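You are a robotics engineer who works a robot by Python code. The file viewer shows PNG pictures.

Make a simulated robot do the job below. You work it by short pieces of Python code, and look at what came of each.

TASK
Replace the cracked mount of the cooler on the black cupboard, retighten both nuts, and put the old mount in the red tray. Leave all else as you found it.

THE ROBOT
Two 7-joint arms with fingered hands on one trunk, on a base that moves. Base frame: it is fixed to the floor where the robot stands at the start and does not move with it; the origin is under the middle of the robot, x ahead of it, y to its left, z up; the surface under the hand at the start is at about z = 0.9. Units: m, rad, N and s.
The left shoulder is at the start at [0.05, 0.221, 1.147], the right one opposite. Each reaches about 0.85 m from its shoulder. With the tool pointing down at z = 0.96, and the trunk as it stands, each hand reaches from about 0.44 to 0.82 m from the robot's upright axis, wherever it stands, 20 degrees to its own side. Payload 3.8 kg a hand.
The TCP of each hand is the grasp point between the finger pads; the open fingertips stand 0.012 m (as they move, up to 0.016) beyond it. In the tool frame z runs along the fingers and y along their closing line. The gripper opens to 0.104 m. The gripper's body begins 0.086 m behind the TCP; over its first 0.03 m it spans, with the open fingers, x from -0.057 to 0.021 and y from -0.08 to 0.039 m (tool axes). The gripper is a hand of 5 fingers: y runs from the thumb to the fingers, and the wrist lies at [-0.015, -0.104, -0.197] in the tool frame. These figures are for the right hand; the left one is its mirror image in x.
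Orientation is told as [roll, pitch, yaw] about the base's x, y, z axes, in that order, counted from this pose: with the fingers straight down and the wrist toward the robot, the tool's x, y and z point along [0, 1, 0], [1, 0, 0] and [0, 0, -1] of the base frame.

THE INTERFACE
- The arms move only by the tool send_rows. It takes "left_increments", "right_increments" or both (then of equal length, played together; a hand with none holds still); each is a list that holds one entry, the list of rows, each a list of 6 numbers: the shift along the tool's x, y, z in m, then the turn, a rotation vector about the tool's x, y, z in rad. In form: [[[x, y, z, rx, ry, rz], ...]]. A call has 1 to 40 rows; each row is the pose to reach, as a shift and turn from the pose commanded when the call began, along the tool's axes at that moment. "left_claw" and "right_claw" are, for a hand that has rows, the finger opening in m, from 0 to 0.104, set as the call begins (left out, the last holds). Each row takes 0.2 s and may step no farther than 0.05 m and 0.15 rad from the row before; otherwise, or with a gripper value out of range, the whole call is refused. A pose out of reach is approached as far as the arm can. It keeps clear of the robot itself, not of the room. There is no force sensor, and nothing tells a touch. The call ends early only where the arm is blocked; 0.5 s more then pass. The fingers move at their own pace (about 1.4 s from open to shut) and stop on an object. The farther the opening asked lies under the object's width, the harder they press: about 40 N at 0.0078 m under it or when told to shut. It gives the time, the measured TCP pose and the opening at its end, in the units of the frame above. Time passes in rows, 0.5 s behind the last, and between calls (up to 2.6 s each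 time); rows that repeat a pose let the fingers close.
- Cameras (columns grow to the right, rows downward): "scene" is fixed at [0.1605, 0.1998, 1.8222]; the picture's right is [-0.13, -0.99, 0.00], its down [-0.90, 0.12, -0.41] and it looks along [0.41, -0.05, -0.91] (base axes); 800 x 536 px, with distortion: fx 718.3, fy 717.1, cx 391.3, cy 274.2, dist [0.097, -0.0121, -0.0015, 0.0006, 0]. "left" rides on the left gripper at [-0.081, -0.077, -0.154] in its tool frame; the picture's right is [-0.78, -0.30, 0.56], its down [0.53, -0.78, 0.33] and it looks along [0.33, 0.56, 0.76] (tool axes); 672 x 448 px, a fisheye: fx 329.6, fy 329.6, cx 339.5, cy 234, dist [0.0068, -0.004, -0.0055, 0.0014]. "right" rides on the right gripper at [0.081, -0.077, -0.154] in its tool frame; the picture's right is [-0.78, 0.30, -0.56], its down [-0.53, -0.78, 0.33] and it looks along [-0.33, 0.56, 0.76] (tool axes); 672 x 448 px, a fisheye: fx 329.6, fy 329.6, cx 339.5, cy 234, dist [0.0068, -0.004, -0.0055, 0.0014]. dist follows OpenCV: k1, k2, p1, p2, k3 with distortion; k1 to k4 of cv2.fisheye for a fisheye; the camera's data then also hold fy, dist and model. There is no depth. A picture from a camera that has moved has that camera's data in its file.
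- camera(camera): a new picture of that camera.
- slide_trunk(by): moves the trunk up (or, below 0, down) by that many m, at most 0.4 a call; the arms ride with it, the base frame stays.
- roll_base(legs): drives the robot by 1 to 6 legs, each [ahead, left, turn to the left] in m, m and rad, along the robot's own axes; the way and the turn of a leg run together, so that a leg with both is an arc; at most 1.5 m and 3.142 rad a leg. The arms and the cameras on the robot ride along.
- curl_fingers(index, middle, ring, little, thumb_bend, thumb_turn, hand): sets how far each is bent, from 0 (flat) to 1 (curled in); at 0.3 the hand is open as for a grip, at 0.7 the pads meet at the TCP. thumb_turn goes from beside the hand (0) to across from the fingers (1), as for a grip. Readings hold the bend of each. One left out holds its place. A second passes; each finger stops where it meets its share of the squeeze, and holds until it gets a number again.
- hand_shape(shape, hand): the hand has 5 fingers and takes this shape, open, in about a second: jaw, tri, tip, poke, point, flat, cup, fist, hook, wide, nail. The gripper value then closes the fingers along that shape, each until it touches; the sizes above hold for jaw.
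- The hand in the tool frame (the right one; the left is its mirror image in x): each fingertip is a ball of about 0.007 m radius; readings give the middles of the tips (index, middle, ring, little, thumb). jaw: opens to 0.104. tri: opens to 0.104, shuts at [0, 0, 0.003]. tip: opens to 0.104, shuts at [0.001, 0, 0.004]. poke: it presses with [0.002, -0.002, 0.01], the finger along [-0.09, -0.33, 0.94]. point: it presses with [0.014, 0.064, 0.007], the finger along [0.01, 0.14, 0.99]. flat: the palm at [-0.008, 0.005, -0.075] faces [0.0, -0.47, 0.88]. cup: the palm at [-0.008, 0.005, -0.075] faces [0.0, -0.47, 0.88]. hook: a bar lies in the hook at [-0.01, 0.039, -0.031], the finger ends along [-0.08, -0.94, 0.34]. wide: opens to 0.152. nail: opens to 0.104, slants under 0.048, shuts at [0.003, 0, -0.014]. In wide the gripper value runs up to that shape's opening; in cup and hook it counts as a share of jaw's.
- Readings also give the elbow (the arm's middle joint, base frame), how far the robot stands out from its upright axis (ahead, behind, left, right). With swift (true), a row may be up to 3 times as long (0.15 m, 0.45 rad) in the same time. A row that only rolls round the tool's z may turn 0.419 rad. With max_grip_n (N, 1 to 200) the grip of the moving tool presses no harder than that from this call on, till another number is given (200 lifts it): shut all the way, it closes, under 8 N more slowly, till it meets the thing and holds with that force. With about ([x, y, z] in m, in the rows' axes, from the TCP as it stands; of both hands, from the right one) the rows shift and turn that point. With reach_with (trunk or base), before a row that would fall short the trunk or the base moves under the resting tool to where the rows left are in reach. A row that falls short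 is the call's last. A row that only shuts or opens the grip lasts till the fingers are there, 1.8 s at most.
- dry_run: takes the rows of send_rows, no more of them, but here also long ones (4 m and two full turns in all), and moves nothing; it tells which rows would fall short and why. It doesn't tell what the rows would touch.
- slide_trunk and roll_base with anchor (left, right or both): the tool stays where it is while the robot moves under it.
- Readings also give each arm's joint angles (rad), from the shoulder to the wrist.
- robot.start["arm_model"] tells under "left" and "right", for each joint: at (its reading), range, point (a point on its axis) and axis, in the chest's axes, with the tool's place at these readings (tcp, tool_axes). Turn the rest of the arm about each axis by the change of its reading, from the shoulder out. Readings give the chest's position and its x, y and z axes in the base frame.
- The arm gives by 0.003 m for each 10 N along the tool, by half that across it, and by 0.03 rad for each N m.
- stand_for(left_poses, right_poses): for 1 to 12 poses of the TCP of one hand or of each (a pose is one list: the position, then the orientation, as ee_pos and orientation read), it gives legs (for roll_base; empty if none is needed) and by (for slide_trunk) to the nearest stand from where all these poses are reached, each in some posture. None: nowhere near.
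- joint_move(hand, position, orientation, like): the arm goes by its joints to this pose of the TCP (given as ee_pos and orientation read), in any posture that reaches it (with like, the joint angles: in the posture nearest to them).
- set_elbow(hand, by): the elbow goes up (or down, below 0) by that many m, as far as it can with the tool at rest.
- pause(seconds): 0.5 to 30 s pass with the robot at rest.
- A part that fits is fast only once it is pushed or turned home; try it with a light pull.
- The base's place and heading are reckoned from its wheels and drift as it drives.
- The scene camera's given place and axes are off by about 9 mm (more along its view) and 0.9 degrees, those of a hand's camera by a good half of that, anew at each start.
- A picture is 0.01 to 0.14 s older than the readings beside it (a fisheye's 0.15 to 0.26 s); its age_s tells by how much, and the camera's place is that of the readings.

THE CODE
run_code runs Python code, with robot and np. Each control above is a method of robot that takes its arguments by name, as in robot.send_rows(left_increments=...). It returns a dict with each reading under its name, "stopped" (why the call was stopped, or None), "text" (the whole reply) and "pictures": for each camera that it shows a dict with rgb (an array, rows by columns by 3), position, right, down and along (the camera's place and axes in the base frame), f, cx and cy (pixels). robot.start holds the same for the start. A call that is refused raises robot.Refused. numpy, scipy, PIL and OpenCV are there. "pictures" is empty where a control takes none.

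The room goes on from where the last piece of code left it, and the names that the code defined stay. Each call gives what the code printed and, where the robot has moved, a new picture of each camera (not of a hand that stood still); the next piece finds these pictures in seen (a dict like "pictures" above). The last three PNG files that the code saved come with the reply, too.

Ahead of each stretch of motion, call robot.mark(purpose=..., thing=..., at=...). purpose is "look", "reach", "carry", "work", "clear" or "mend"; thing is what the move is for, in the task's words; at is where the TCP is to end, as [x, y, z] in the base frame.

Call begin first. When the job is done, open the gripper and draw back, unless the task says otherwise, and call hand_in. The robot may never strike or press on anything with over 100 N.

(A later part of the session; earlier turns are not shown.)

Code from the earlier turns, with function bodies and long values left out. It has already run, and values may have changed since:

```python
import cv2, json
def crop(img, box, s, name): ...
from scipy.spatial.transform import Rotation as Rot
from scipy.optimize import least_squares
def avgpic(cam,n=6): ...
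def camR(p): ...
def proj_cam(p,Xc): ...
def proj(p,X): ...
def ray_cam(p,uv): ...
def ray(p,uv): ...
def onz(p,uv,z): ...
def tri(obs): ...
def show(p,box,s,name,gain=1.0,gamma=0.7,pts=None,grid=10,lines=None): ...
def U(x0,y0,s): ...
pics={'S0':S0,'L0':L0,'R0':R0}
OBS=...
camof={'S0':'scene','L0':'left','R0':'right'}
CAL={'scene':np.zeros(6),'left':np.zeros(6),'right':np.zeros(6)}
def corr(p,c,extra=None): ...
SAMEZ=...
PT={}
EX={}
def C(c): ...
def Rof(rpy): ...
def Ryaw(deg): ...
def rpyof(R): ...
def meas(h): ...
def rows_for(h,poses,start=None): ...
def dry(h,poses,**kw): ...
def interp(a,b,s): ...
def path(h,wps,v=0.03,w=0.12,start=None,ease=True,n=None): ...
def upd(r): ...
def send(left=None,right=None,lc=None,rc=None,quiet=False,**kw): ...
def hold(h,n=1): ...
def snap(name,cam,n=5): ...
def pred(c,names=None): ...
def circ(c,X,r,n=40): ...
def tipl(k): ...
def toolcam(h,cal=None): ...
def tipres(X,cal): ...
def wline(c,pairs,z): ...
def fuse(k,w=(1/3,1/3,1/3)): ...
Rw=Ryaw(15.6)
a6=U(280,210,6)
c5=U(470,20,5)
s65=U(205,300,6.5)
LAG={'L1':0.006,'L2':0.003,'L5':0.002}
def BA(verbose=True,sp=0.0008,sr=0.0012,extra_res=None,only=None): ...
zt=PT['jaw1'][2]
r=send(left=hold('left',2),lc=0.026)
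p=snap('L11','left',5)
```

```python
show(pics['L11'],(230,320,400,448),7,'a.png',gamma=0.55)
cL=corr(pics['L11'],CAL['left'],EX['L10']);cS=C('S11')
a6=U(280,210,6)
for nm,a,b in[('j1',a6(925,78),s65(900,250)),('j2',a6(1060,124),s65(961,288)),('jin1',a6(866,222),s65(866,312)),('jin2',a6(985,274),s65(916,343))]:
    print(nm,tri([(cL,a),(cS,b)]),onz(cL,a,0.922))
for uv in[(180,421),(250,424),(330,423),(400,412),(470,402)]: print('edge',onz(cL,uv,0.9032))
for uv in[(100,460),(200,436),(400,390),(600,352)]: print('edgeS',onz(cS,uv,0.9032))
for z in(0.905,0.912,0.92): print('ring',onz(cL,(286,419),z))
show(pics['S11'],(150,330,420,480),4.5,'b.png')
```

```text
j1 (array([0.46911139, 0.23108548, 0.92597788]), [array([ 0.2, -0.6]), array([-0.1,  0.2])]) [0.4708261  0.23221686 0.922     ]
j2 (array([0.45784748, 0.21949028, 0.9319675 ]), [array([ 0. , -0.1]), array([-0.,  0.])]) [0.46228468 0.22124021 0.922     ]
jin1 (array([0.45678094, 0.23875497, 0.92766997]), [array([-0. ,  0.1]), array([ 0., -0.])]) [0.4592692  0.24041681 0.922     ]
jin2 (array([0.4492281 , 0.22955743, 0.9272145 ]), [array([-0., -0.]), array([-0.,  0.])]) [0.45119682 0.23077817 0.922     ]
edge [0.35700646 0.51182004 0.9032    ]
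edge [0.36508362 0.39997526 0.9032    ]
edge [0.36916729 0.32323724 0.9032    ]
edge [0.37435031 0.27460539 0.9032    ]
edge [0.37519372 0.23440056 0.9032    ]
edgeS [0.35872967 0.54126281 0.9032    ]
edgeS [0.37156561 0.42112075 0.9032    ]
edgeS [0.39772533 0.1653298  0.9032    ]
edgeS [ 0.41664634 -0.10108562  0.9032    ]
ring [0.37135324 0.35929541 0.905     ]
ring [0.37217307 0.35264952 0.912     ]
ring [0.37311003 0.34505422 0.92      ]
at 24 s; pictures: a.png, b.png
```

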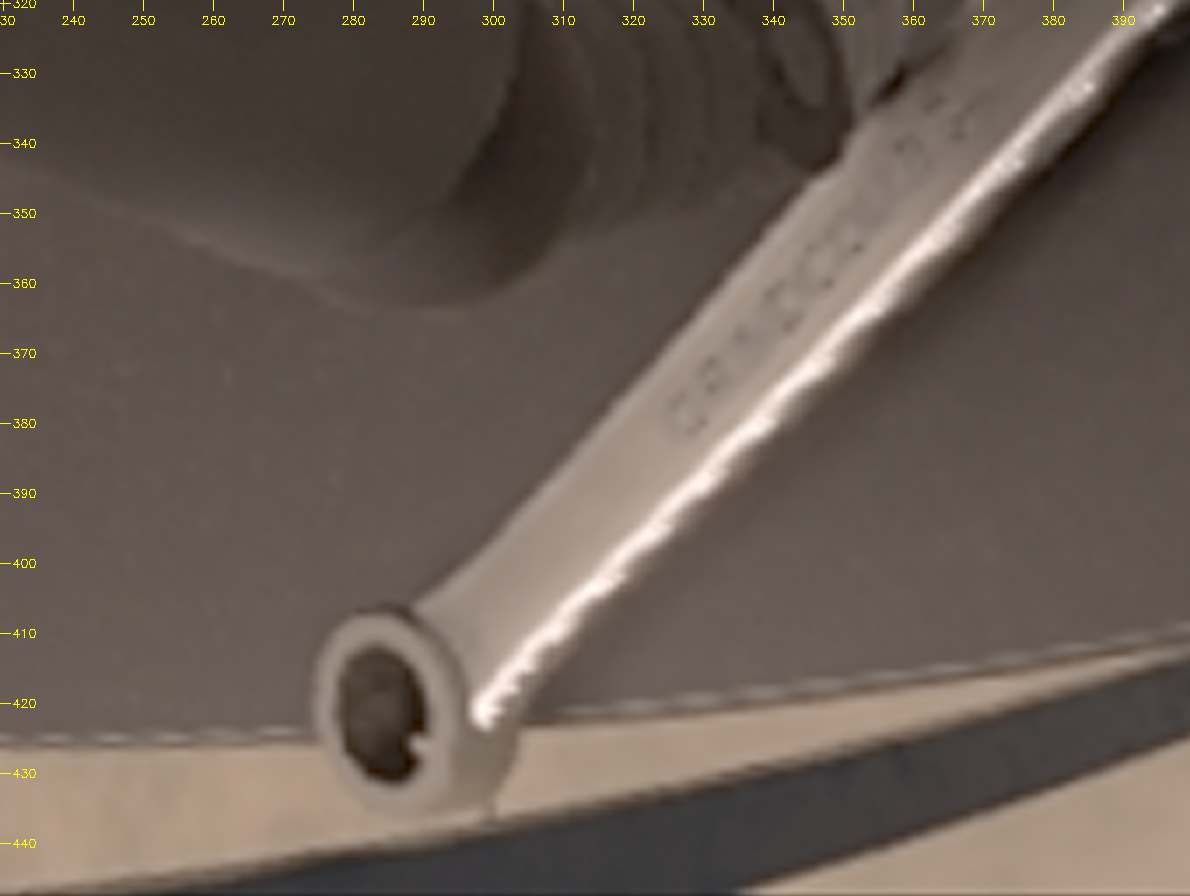

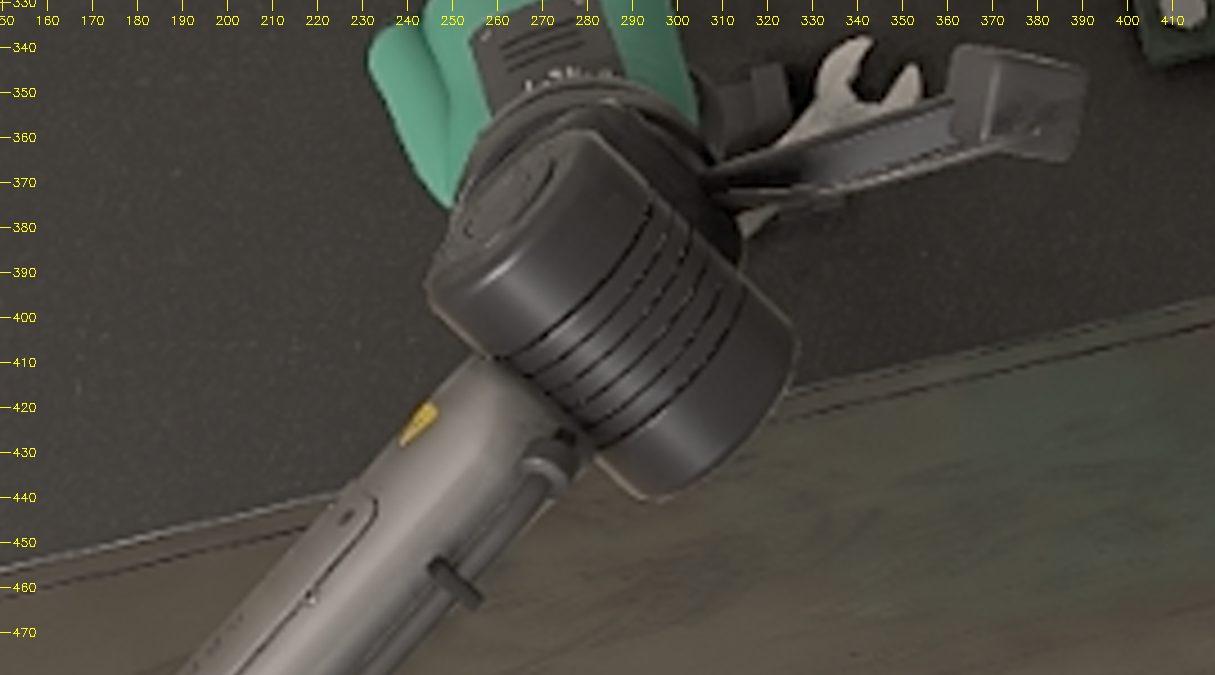

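```python
R37=Ryaw(37)
ps=path('left',[([0.4475,0.2975,0.945],Rw),([0.420,0.290,0.950],R37)],v=0.012,w=0.1)
print(dry('left',ps+[(np.array([0.42,0.29,0.91]),R37)])['text'])
robot.mark(purpose='mend',thing='spanner',at=[0.42,0.29,0.921])
r=send(left=ps+[ps[-1]]);print(r['left_fingertips'])
p=snap('L12','left',5);fuse('L12');snap('S12','scene',5)
show(p,(250,170,520,420),4.5,'a.png',gamma=0.55,pts=pred('L12',['bar2BR','bar2FR','rbaseFR','bar1FR','bar1BR']),lines=tipl('L12'))
show(pics['S12'],(205,300,395,440),6.5,'b.png')
```

```text
every row is in reach
left fingertips at the last pose, as now bent (base frame): [[0.441, 0.297, 0.907], [0.431, 0.31, 0.907], [0.399, 0.307, 0.967], [0.391, 0.316, 0.973], [0.403, 0.278, 0.908]]
t=25.4 left cmd [0.42 0.29 0.95] [ 0.  0. 37.] err mm [-0.5  1.6  0. ] deg [ 0.23 -0.11  0.01] grip 0.0248
[[-0.0078, 0.0204, 0.0044], [0.0084, 0.0206, 0.0046], [0.0243, -0.007, -0.0556], [0.0376, -0.0073, -0.0617], [0.0002, -0.021, 0.0028]]
at 25 s; pictures: scene, left, a.png, b.png
```

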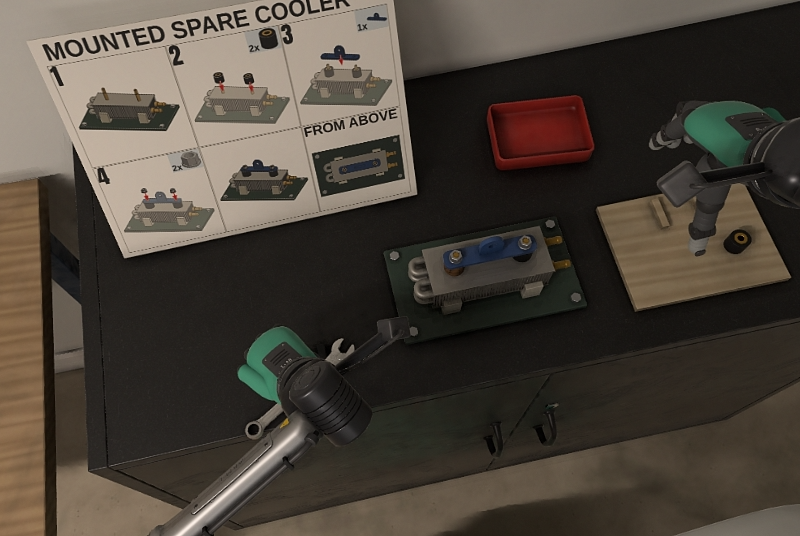

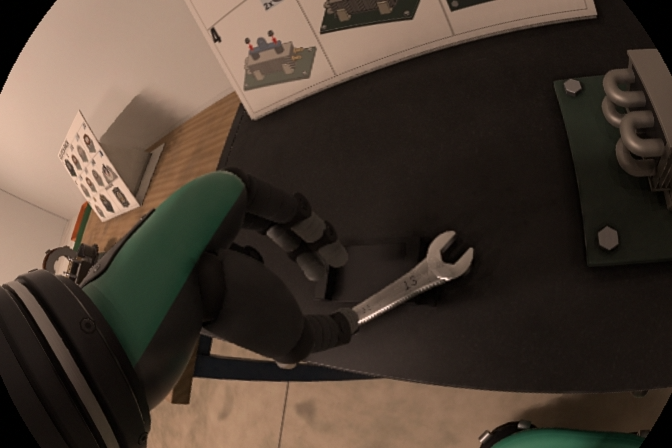

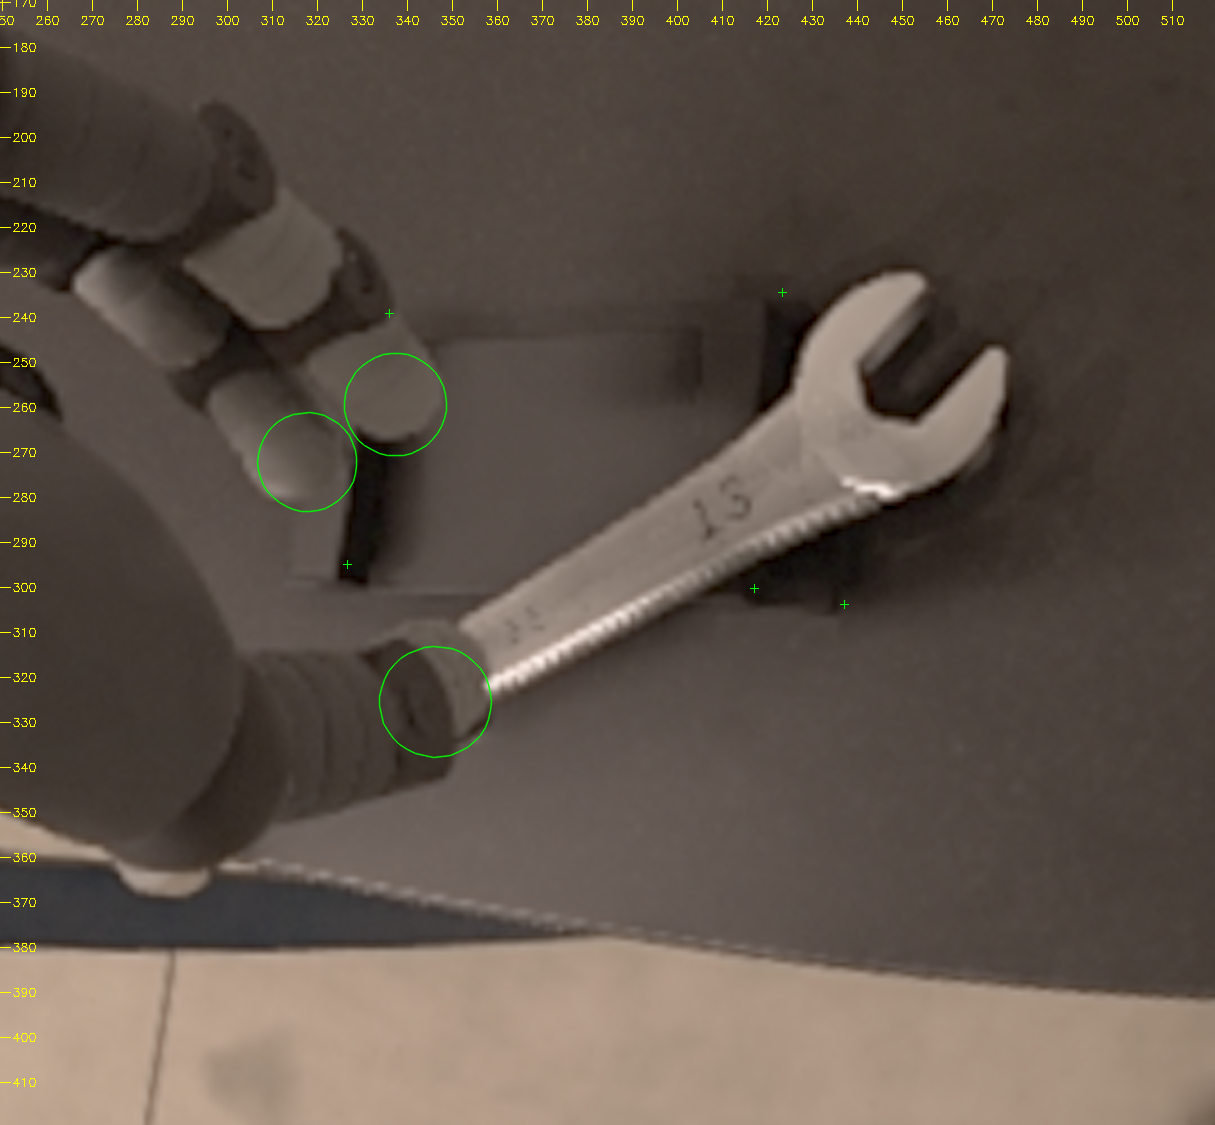

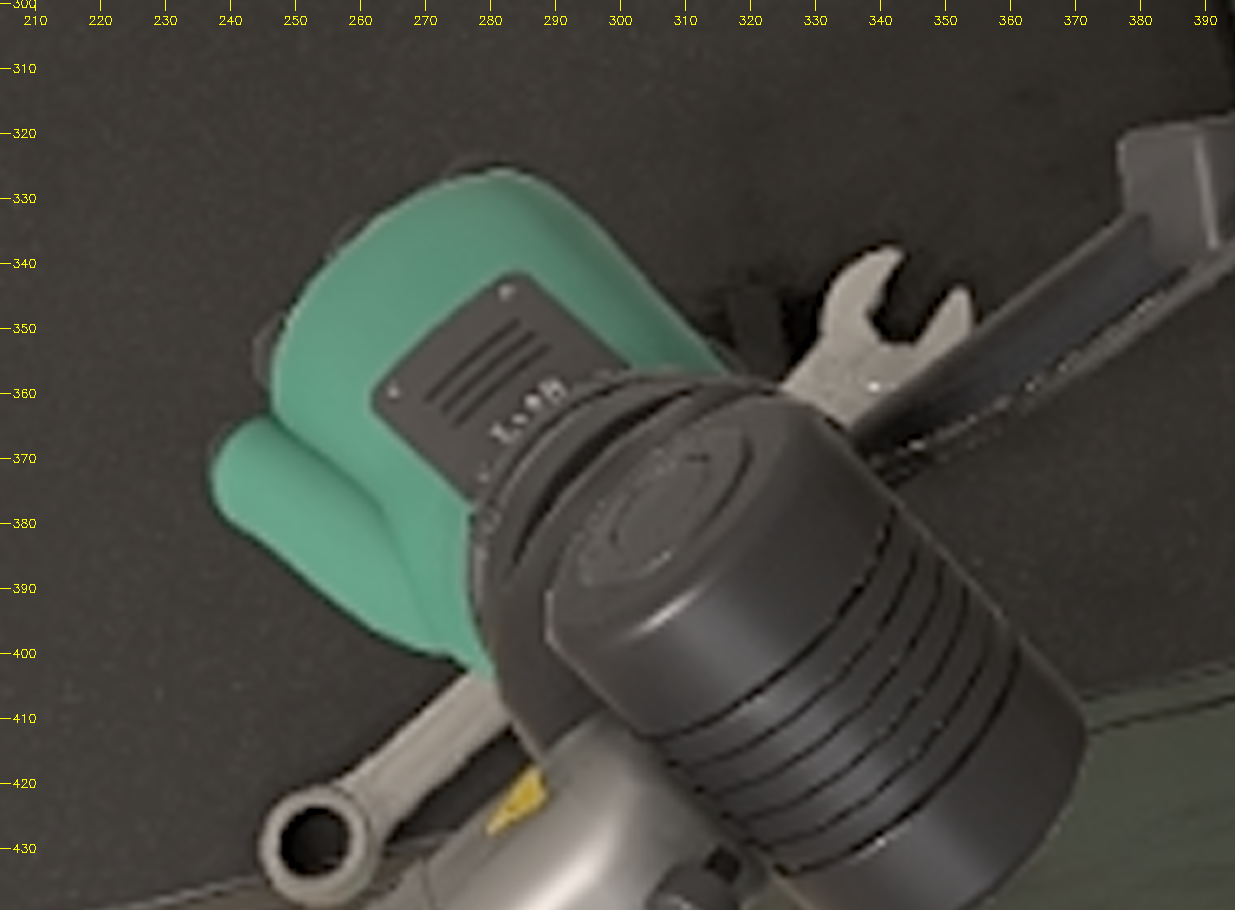

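```python
show(pics['L12'],(540,0,672,270),4.5,'a.png',gamma=0.55,pts=pred('L12'))
show(pics['L12'],(310,215,490,320),7,'b.png',gamma=0.4,pts=pred('L12',['bar2BR','bar2FR','rbaseFR','bar1FR','bar1BR']))
show(pics['L11'],(470,20,640,210),5,'c.png',gamma=0.55,pts=pred('L11'))
```

```text
at 25 s; pictures: a.png, b.png, c.png
```

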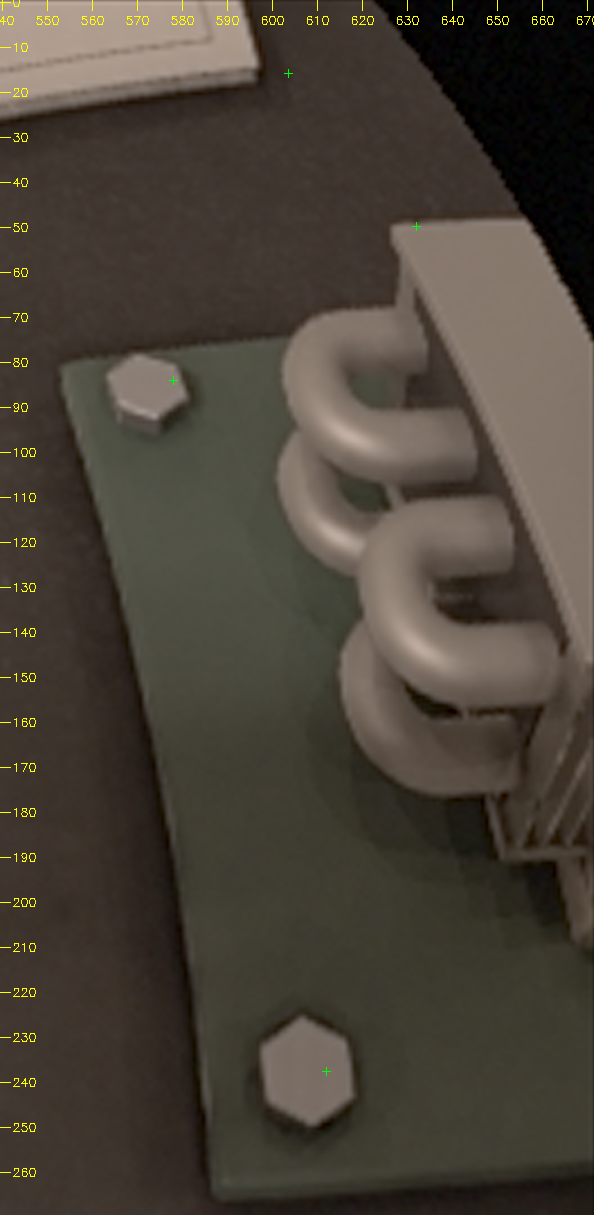

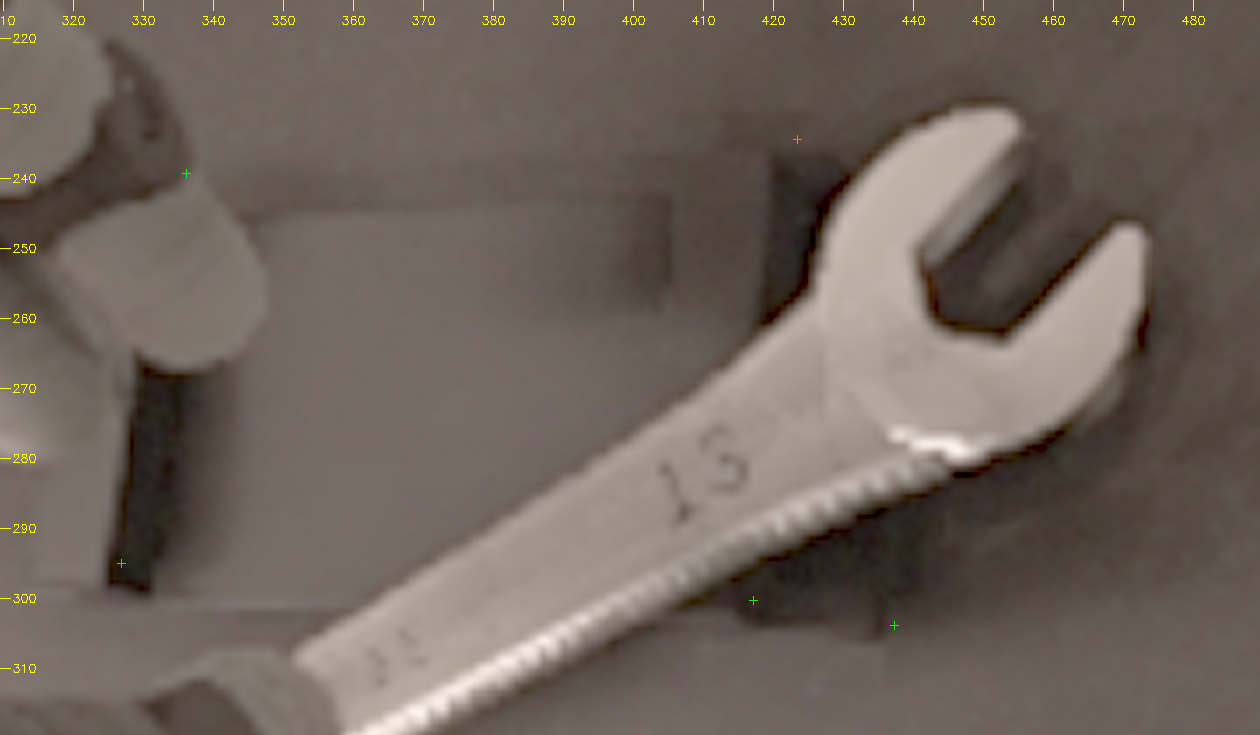

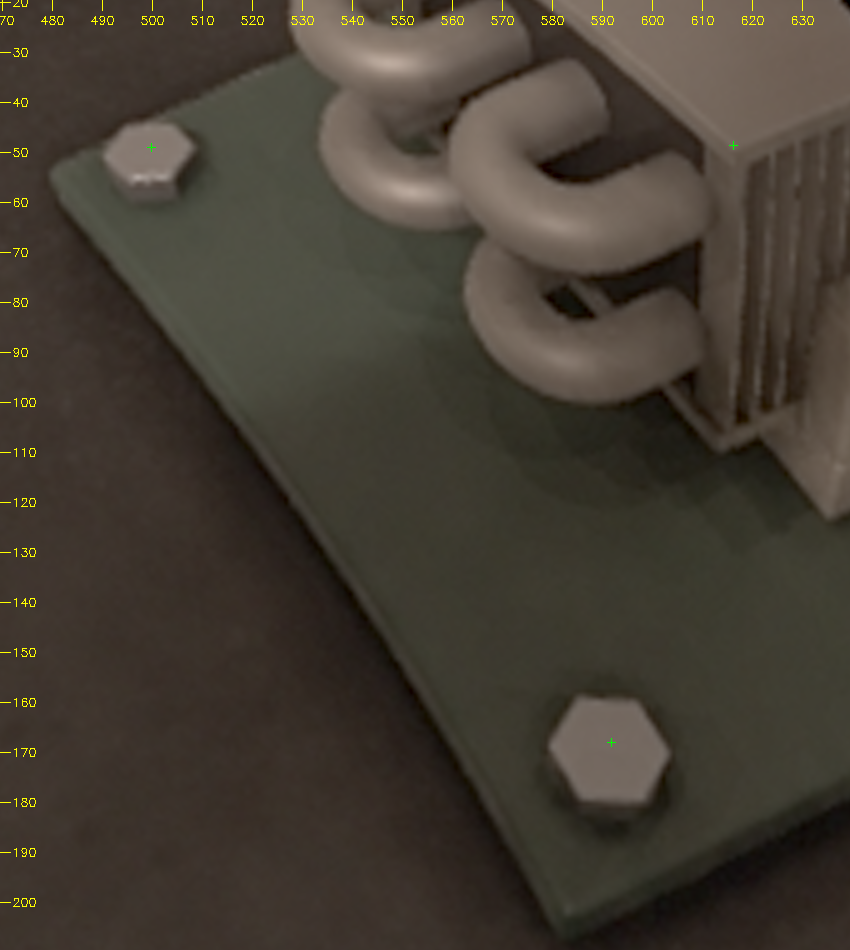

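```python
a45=U(540,0,4.5);b7=U(310,215,7);c5=U(470,20,5);a6=U(280,210,6);s65=U(205,300,6.5)
OBS['bBL']['L12']=a45(147,386);OBS['bFL']['L12']=a45(307,1070);OBS['cBL']['L12']=a45(391,228)
OBS['bar2BR']['L12']=b7(770,151);OBS['bar1FR']['L12']=b7(108,585);OBS['rbaseFR']['L12']=b7(880,640)
OBS['bBL']['L11']=c5(149,151);OBS['bFL']['L11']=c5(609,749);OBS['bar2BR']['L11']=a6(702,197);OBS['rbaseFR']['L11']=a6(948,606);OBS['cFL']['L11']=c5(735,152)
OBS['w4jaw1']={'L11':a6(925,78),'L12':b7(1023,127),'S12':s65(900,252)}
OBS['w4jaw2']={'L11':a6(1056,124),'L12':b7(1120,226),'S12':s65(958,289)}
OBS['w4jin1']={'L11':a6(866,222),'L12':b7(916,250),'S12':s65(866,312)}
OBS['w4jin2']={'L11':a6(985,274),'L12':b7(1005,340),'S12':s65(916,343)}
OBS['w4ring']={'L11':U(230,320,7)(380,714),'S12':s65(314,841)}
LAG['L12']=0.002
s=BA(extra_res=tipres,only=['studL','studR','sheet','w4jaw1','w4jaw2','w4jin1','w4jin2','w4ring','bar2FR','bar2BR','bar1FR','rbaseFR']);print(tipres.d)
```

```text
cost 64.08413910909289 EX {'L0': [-0.1, 0.5, 0.4, 0.4, 0.0, -0.3], 'R0': [-0.1, 0.2, -0.0, 0.2, 0.1, 0.2], 'L1': [0.2, -0.0, 5.0, -0.7, 1.2, -4.3], 'L2': [-0.3, 0.1, 1.1, 2.3, 1.1, 0.5], 'L3': [-0.2, -0.3, -0.3, 0.0, 0.1, -0.2], 'L5': [-0.5, 0.6, -0.7, 0.4, -0.1, 1.3], 'L6': [-0.4, 0.3, 0.1, 0.3, -0.1, -0.4], 'L10': [0.5, -0.2, -0.1, -0.3, -0.5, 0.8], 'L11': [0.6, -0.4, -0.3, -0.6, -0.1, 1.1], 'L12': [-0.1, -1.0, 1.0, -0.2, 0.1, -13.4]}
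scene [-0.0005  0.0045  0.0068 -0.0069 -0.0086 -0.0033] sd [0.0032 0.0034 0.0028 0.0036 0.0034 0.0024]
left [ 0.0043  0.0022 -0.0027  0.0029 -0.0053  0.0026] sd [0.0012 0.0012 0.0014 0.0023 0.0027 0.0024]
right [ 0.0029 -0.0009 -0.0001  0.0029 -0.0023 -0.0004] sd [0.0014 0.0013 0.002  0.0036 0.0036 0.0023]
studL [0.5347 0.0779 1.0014] sd [1.5 0.7 1.6] {}
studR [ 0.5431 -0.0117  1.0014] sd [1.6 0.8 1.6] {}
sheet [0.6834 0.1037 0.9027] sd [2.1 0.9 2.1] {}
bar2BR [0.4685 0.2579 0.9151] sd [1.4 0.9 1.4] {}
bar2FR [0.4257 0.2537 0.9152] sd [1.4 0.9 1.4] {'L6': [0.4, 1.4]}
bar1FR [0.4191 0.3233 0.9151] sd [1.4 1.1 1.4] {}
rbaseFR [0.4263 0.2438 0.9051] sd [1.4 0.9 1.4] {}
w4jaw1 [0.4689 0.2314 0.9233] sd [1.6 0.9 2.2] {}
w4jaw2 [0.4591 0.2205 0.9269] sd [1.5 0.9 2.3] {}
w4jin1 [0.4573 0.2394 0.9237] sd [1.5 1.  2.1] {}
w4jin2 [0.45   0.2303 0.9226] sd [1.5 1.  2.3] {}
w4ring [0.3692 0.3546 0.9114] sd [1.4 1.3 1.6] {}
[ 0.00021574 -0.00083548 -0.00199825]
at 25 s; pictures: none, as the robot has not moved
```

```python
def Rtilt(yaw,sx=0,sy=0):
    "tool x sloping down by sx deg, tool y sloping down by sy deg"
    return Ryaw(yaw)@Rot.from_rotvec([np.radians(sy),-np.radians(sx),0]).as_matrix()
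R35=Rtilt(35,5.3,0);print(R35)
G=np.array([0.4145,0.2907,0.9175])
def settle(t=0.5): r=robot.pause(seconds=t);upd(r);return r
def pnp(k,obs,ex0=None):
    names=list(obs);X=np.array([PT[n] for n in names]);uv=np.array([obs[n] for n in names])
    sl={a:b for a,b in pics[k].items() if a not in('rgb','f32')}
    f=lambda e:np.r_[((proj(corr(sl,CAL[camof[k]],e),X)-uv)/0.4).ravel(),e/np.array([.004]*3+[.006]*3)]
    return least_squares(f,np.zeros(6),x_scale=0.001).x
r=send(left=path('left',[(G+[0,0,0.012],R35),(G,R35)],v=0.008,w=0.05)+[(G,R35)]*2);print(r['left_fingertips'])
snap('L13','left',4)
r=send(left=[(G-[0,0,0.002],R35),(G-[0,0,0.004],R35)]+[(G-[0,0,0.004],R35)]*2);print(r['left_fingertips'])
snap('L14','left',4)
fuse('L13');fuse('L14')
def shift(a,b,box):
    x0,y0,x1,y1=box
    A=pics[a]['f32'][y0:y1,x0:x1].mean(2).astype(np.float32);B=pics[b]['f32'].mean(2).astype(np.float32)
    W=np.array([[1,0,x0],[0,1,y0]],np.float32)
    cc,W=cv2.findTransformECC(A,B,W,cv2.MOTION_TRANSLATION,(3,100,1e-6),None,1)
    return np.round(W[:,2]-[x0,y0],2),round(cc,3)
print(shift('L13','L14',(400,205,470,260)))
c=C('L13');X=PT['w4jin1'];print('4mm would be',proj(c,X+[0,0,0.004])-proj(c,X))
show(pics['L13'],(270,180,490,370),5,'a.png',gamma=0.55,pts=pred('L13',['w4jaw1','w4jaw2','w4jin1','w4jin2']),lines=tipl('L13'))
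show(pics['L14'],(270,180,490,370),5,'b.png',gamma=0.55,pts=pred('L14',['w4jaw1','w4jaw2','w4jin1','w4jin2']),lines=tipl('L14'))
```

```text
[[-0.57112422  0.81915204  0.05298159]
 [ 0.81564992  0.57357644 -0.07566556]
 [-0.09237059  0.         -0.9957247 ]]
t=27.3 left cmd [0.4145 0.2907 0.9175] [-5.3  0.  35. ] err mm [0.2 0.5 1. ] deg [0.36 0.04 0.07] grip 0.0248
[[-0.0078, 0.0204, 0.0044], [0.0084, 0.0206, 0.0046], [0.0243, -0.007, -0.0556], [0.0376, -0.0073, -0.0617], [0.0002, -0.021, 0.0028]]
t=28.3 left cmd [0.4145 0.2907 0.9135] [-5.3  0.  35. ] err mm [1.3 0.8 2.2] deg [ 0.17 -0.09  0.07] grip 0.0257
[[-0.0078, 0.0204, 0.0044], [0.009, 0.019, 0.0027], [0.0243, -0.007, -0.0556], [0.0376, -0.0073, -0.0617], [0.0002, -0.021, 0.0028]]
(array([-0.69, -1.29]), 0.995)
4mm would be [[-2.01890924 -3.19609326]]
at 28 s; pictures: scene, left, a.png, b.png
```

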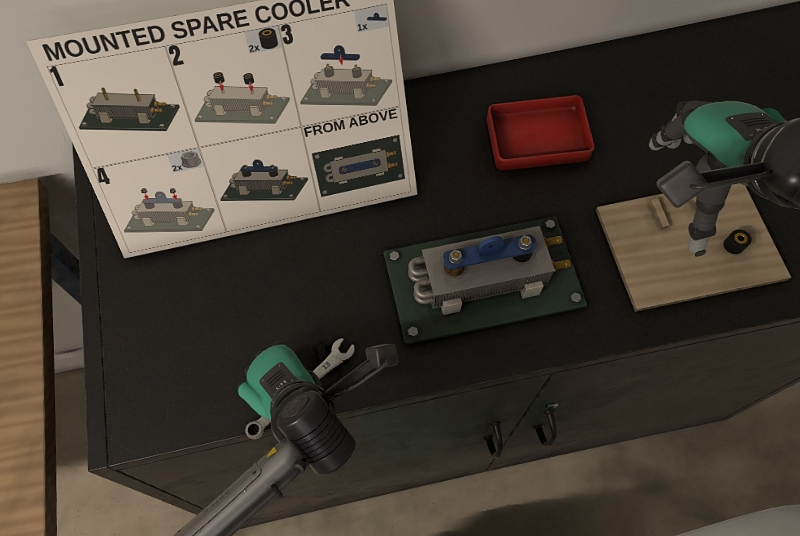

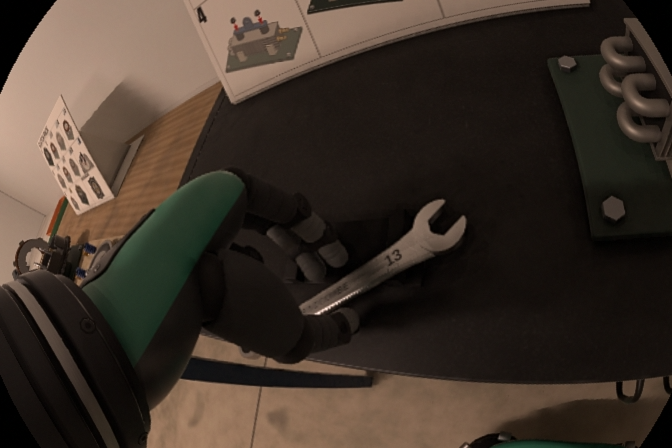

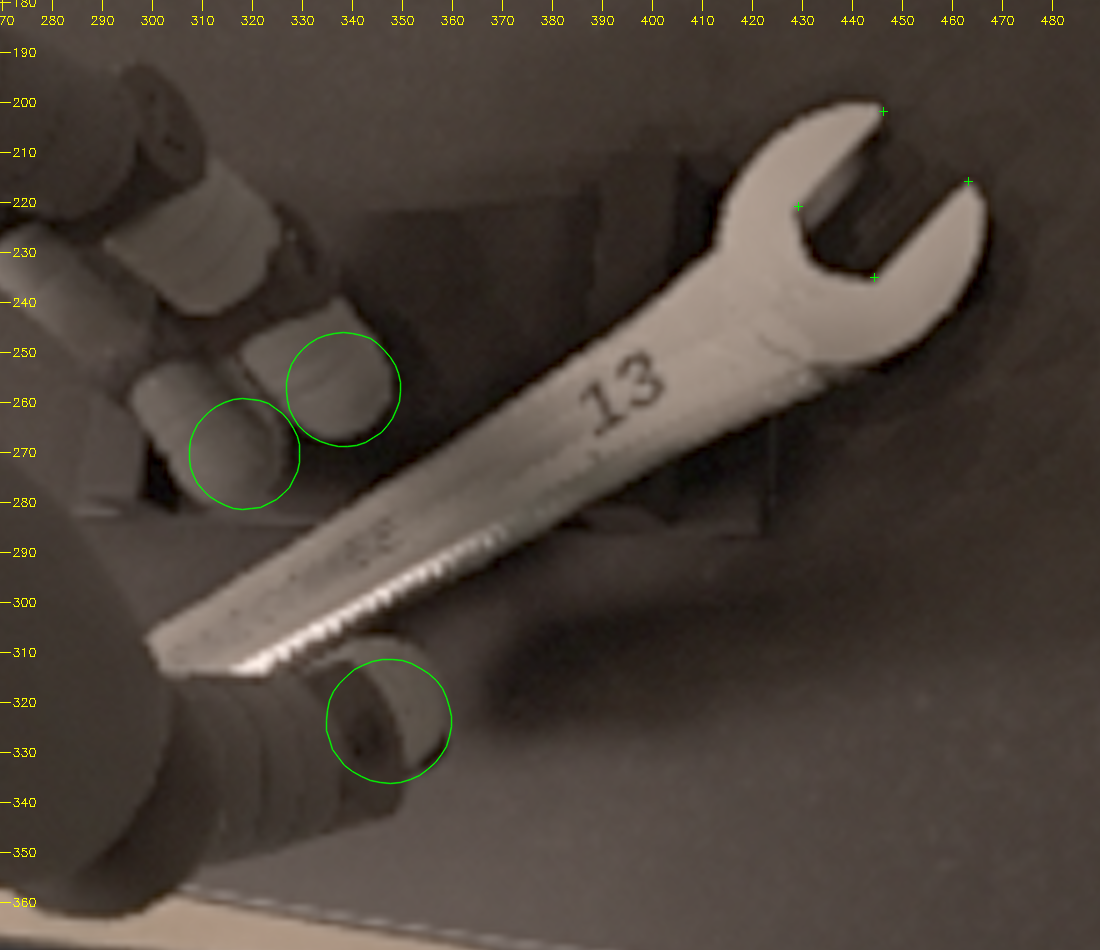

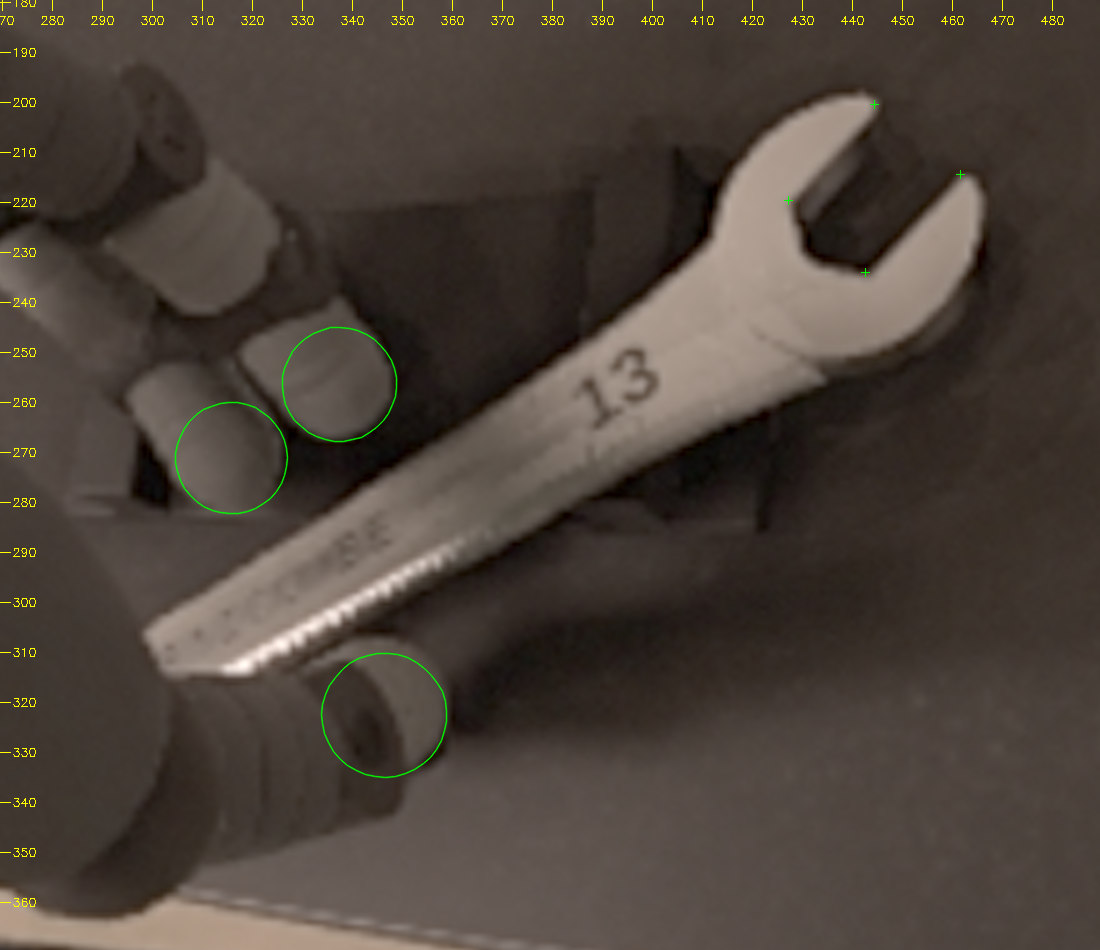

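```python
G=np.array([0.4140,0.2903,0.9163])
r=send(left=[(G,R35)]*2);print(r['left_fingertips'])
r=send(left=hold('left',3),lc=0.010,max_grip_n=7);print(r['left_fingertips'],r['left_bend'])
r=settle(0.6);print(r['left_grip_width'],r['left_fingertips'])
snap('L15','left',4);fuse('L15')
show(pics['L15'],(270,180,490,370),5,'a.png',gamma=0.55,pts=pred('L15',['w4jaw1','w4jaw2','w4jin1','w4jin2']),lines=tipl('L15'))
show(pics['L15'],(295,245,375,335),12,'b.png',gamma=0.5)
```

```text
t=29.1 left cmd [0.414  0.2903 0.9163] [-5.3  0.  35. ] err mm [ 0.6 -0.3  0.6] deg [-0.12 -0.08  0.18] grip 0.0246
[[-0.0078, 0.0204, 0.0044], [0.0077, 0.0208, 0.0039], [0.0243, -0.007, -0.0556], [0.0376, -0.0073, -0.0617], [0.0002, -0.021, 0.0028]]
t=30.6 left cmd [0.414  0.2903 0.9163] [-5.3  0.  35. ] err mm [ 0.7 -0.1  0.4] deg [-0.18  0.01  0.18] grip 0.0106
[[-0.008, 0.0113, 0.0049], [0.0092, 0.0116, 0.0039], [0.0253, -0.0068, -0.0622], [0.0352, -0.0084, -0.0681], [-0.0004, -0.0136, 0.0028]] [0.67, 0.67, 0.99, 1.0, 0.65, 1.0]
0.011 [[-0.0092, 0.0111, 0.004], [0.0088, 0.012, 0.0039], [0.0246, -0.0051, -0.0636], [0.0366, -0.0052, -0.0685], [-0.0004, -0.0139, 0.0031]]
at 31 s; pictures: scene, left, a.png, b.png
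```

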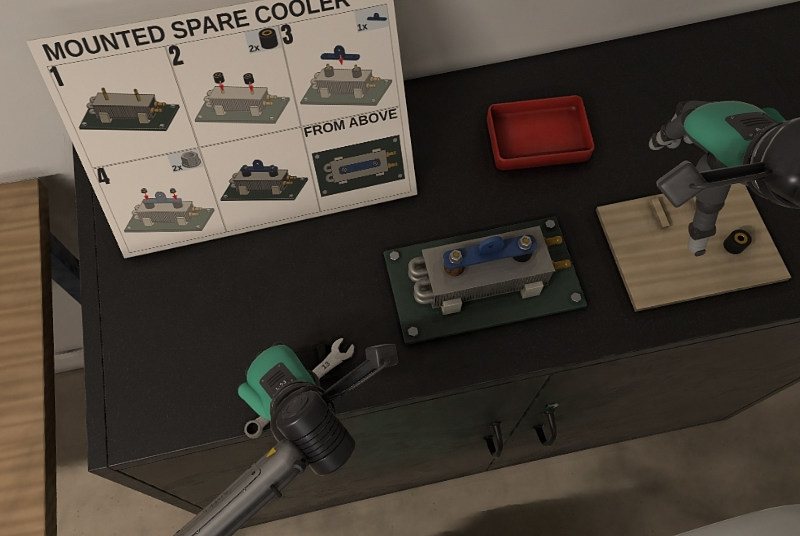

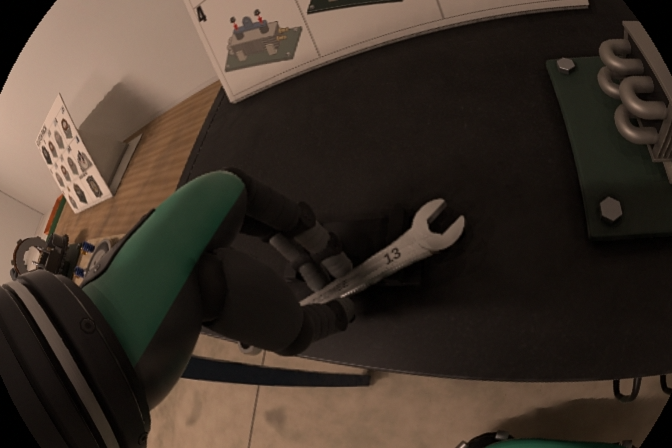

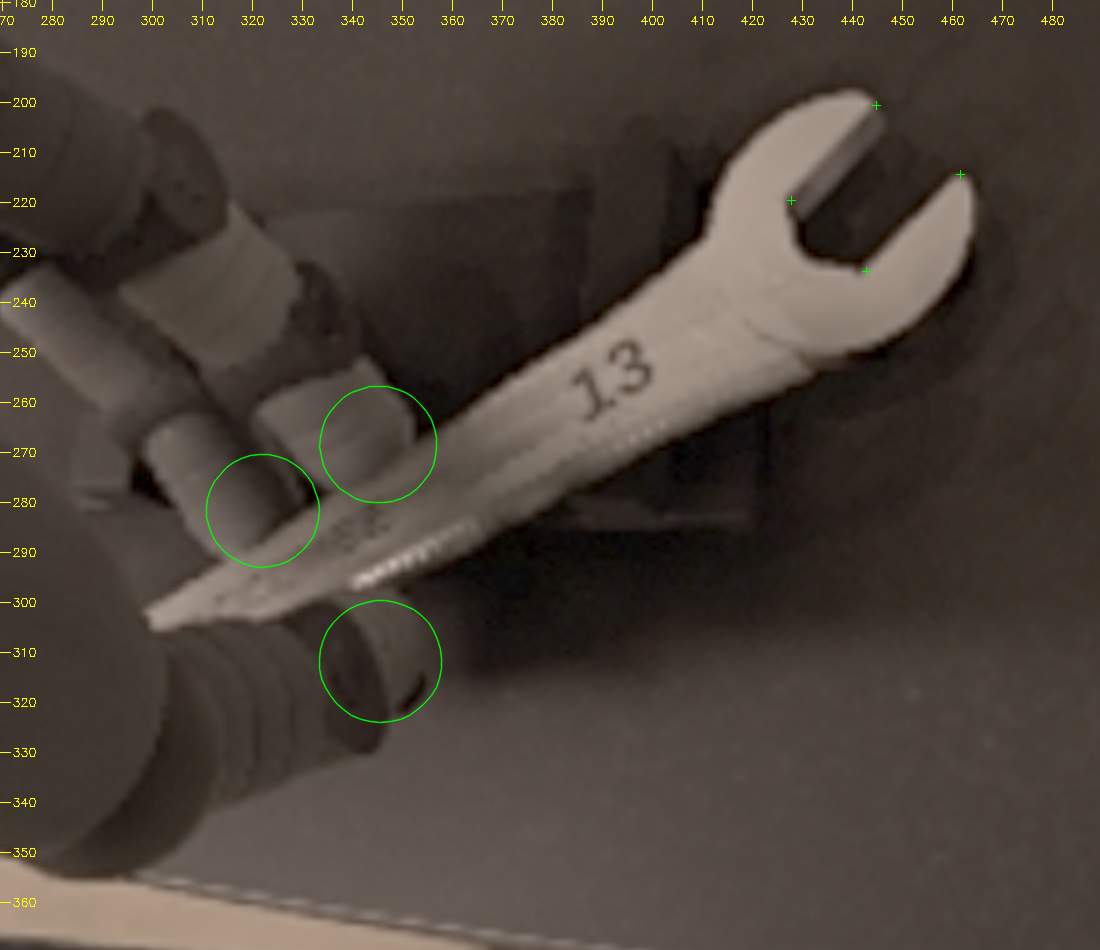

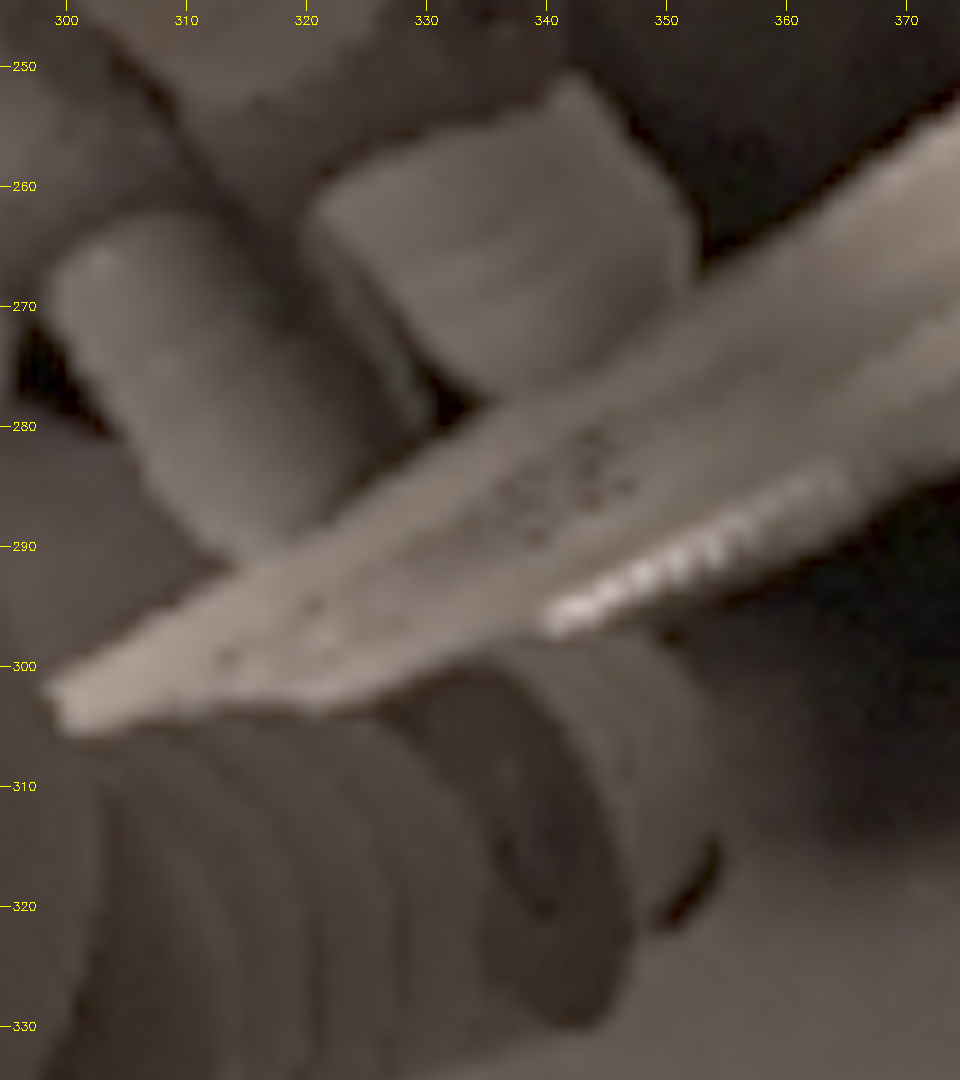

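```python
r=send(left=path('left',[(G+[0,0,0.005],R35)],n=3),lc=0.0,max_grip_n=7);print(r['left_fingertips'])
r=settle(0.6);print(r['left_grip_width'],r['left_fingertips'])
snap('L16','left',4);fuse('L16')
print(shift('L15','L16',(400,195,470,255)))
show(pics['L16'],(270,180,490,370),5,'a.png',gamma=0.55,pts=pred('L15',['w4jaw1','w4jaw2','w4jin1','w4jin2']),lines=tipl('L16'))
```

```text
t=32.1 left cmd [0.414  0.2903 0.9213] [-5.3  0.  35. ] err mm [0.  1.1 0.3] deg [-0.18  0.01  0.18] grip 0.0104
[[-0.0092, 0.0111, 0.004], [0.0075, 0.011, 0.0033], [0.025, -0.005, -0.0649], [0.0366, -0.0052, -0.0704], [0.0, -0.013, 0.0029]]
0.0104 [[-0.0092, 0.0111, 0.004], [0.0075, 0.011, 0.0033], [0.025, -0.005, -0.0649], [0.0366, -0.0052, -0.0704], [0.0, -0.013, 0.0029]]
(array([1.48, 1.68]), 0.992)
at 33 s; pictures: scene, left, a.png
```

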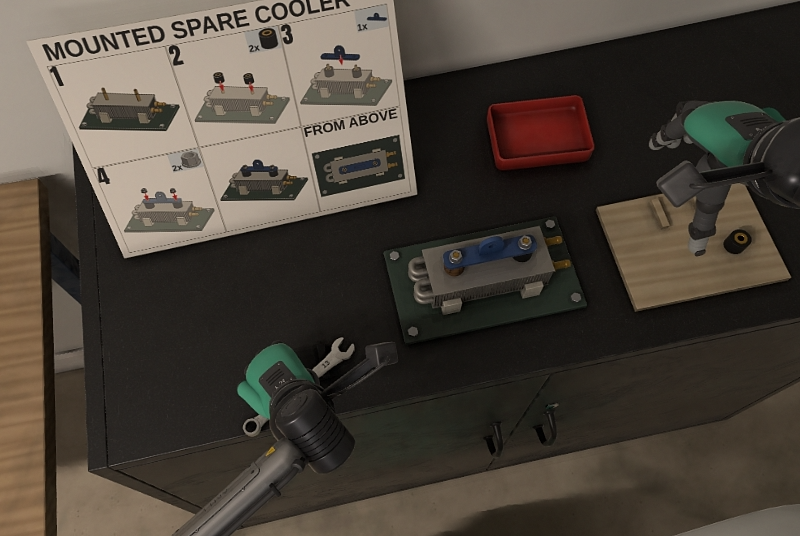

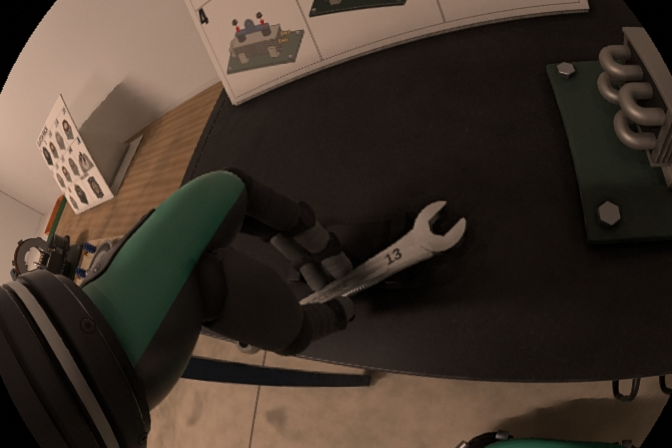

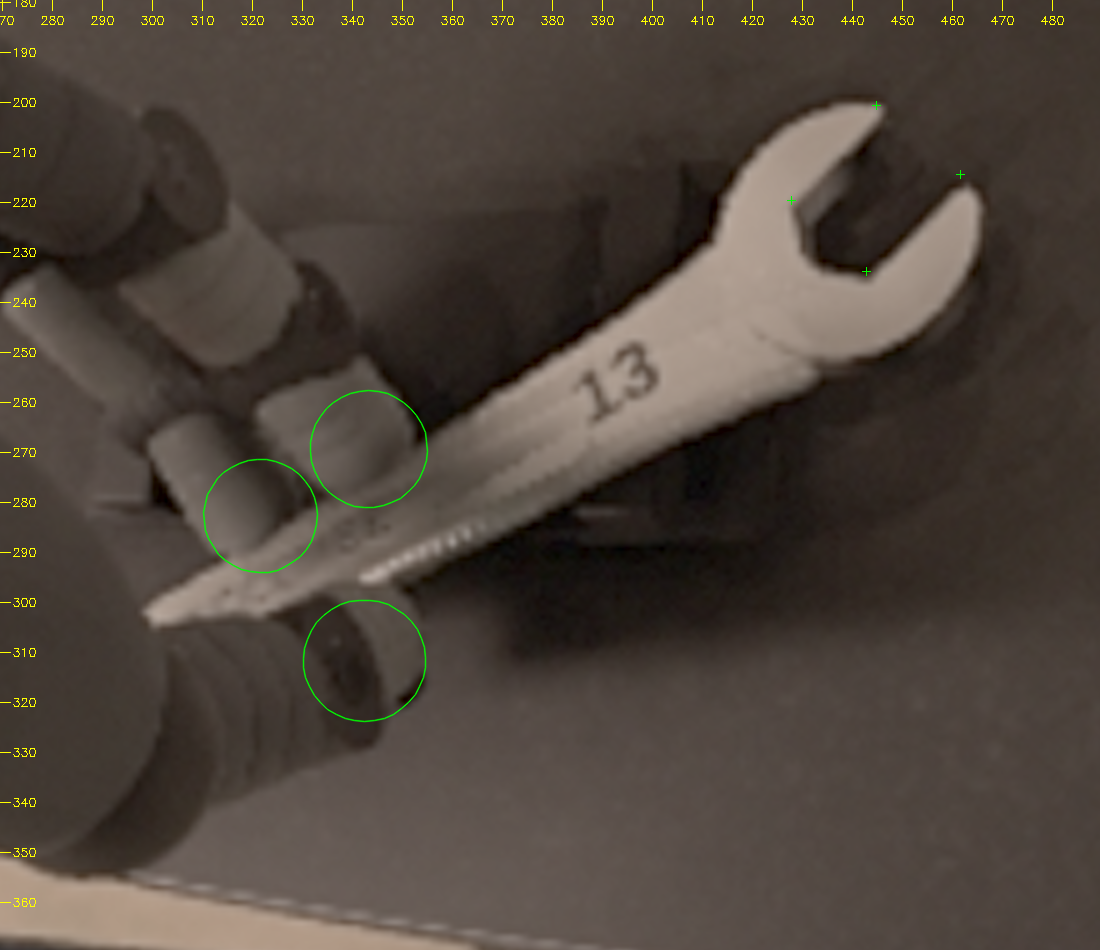

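```python
robot.mark(purpose='carry',thing='spanner',at=[0.535,0.175,0.999])
r=send(left=path('left',[(G+[0.003,0,0.018],R35),([0.455,0.28,0.945],Ryaw(22))],v=0.012,w=0.06));print(r['left_fingertips'])
r=settle(0.6);print(r['left_grip_width'],r['left_fingertips'])
snap('L17','left',4);fuse('L17');snap('S17','scene',4)
print(shift('L16','L17',(400,195,470,255)))
show(pics['L17'],(230,180,490,370),4.5,'a.png',gamma=0.55,pts=pred('L15',['w4jaw1','w4jaw2','w4jin1','w4jin2']),lines=tipl('L17'))
show(pics['S17'],(215,280,405,420),6.5,'b.png')
```

```text
t=34.6 left cmd [0.455 0.28  0.945] [ 0.  0. 22.] err mm [0.4 1.3 1.8] deg [ 0.13 -0.32  0.12] grip 0.0104
[[-0.0092, 0.0111, 0.004], [0.0075, 0.011, 0.0033], [0.025, -0.005, -0.0649], [0.0366, -0.0052, -0.0704], [0.0, -0.013, 0.0029]]
0.0104 [[-0.0092, 0.0111, 0.004], [0.0075, 0.011, 0.0033], [0.025, -0.005, -0.0649], [0.0366, -0.0052, -0.0704], [0.0, -0.013, 0.0029]]
(array([0.08, 0.19]), 0.992)
at 35 s; pictures: scene, left, a.png, b.png
```

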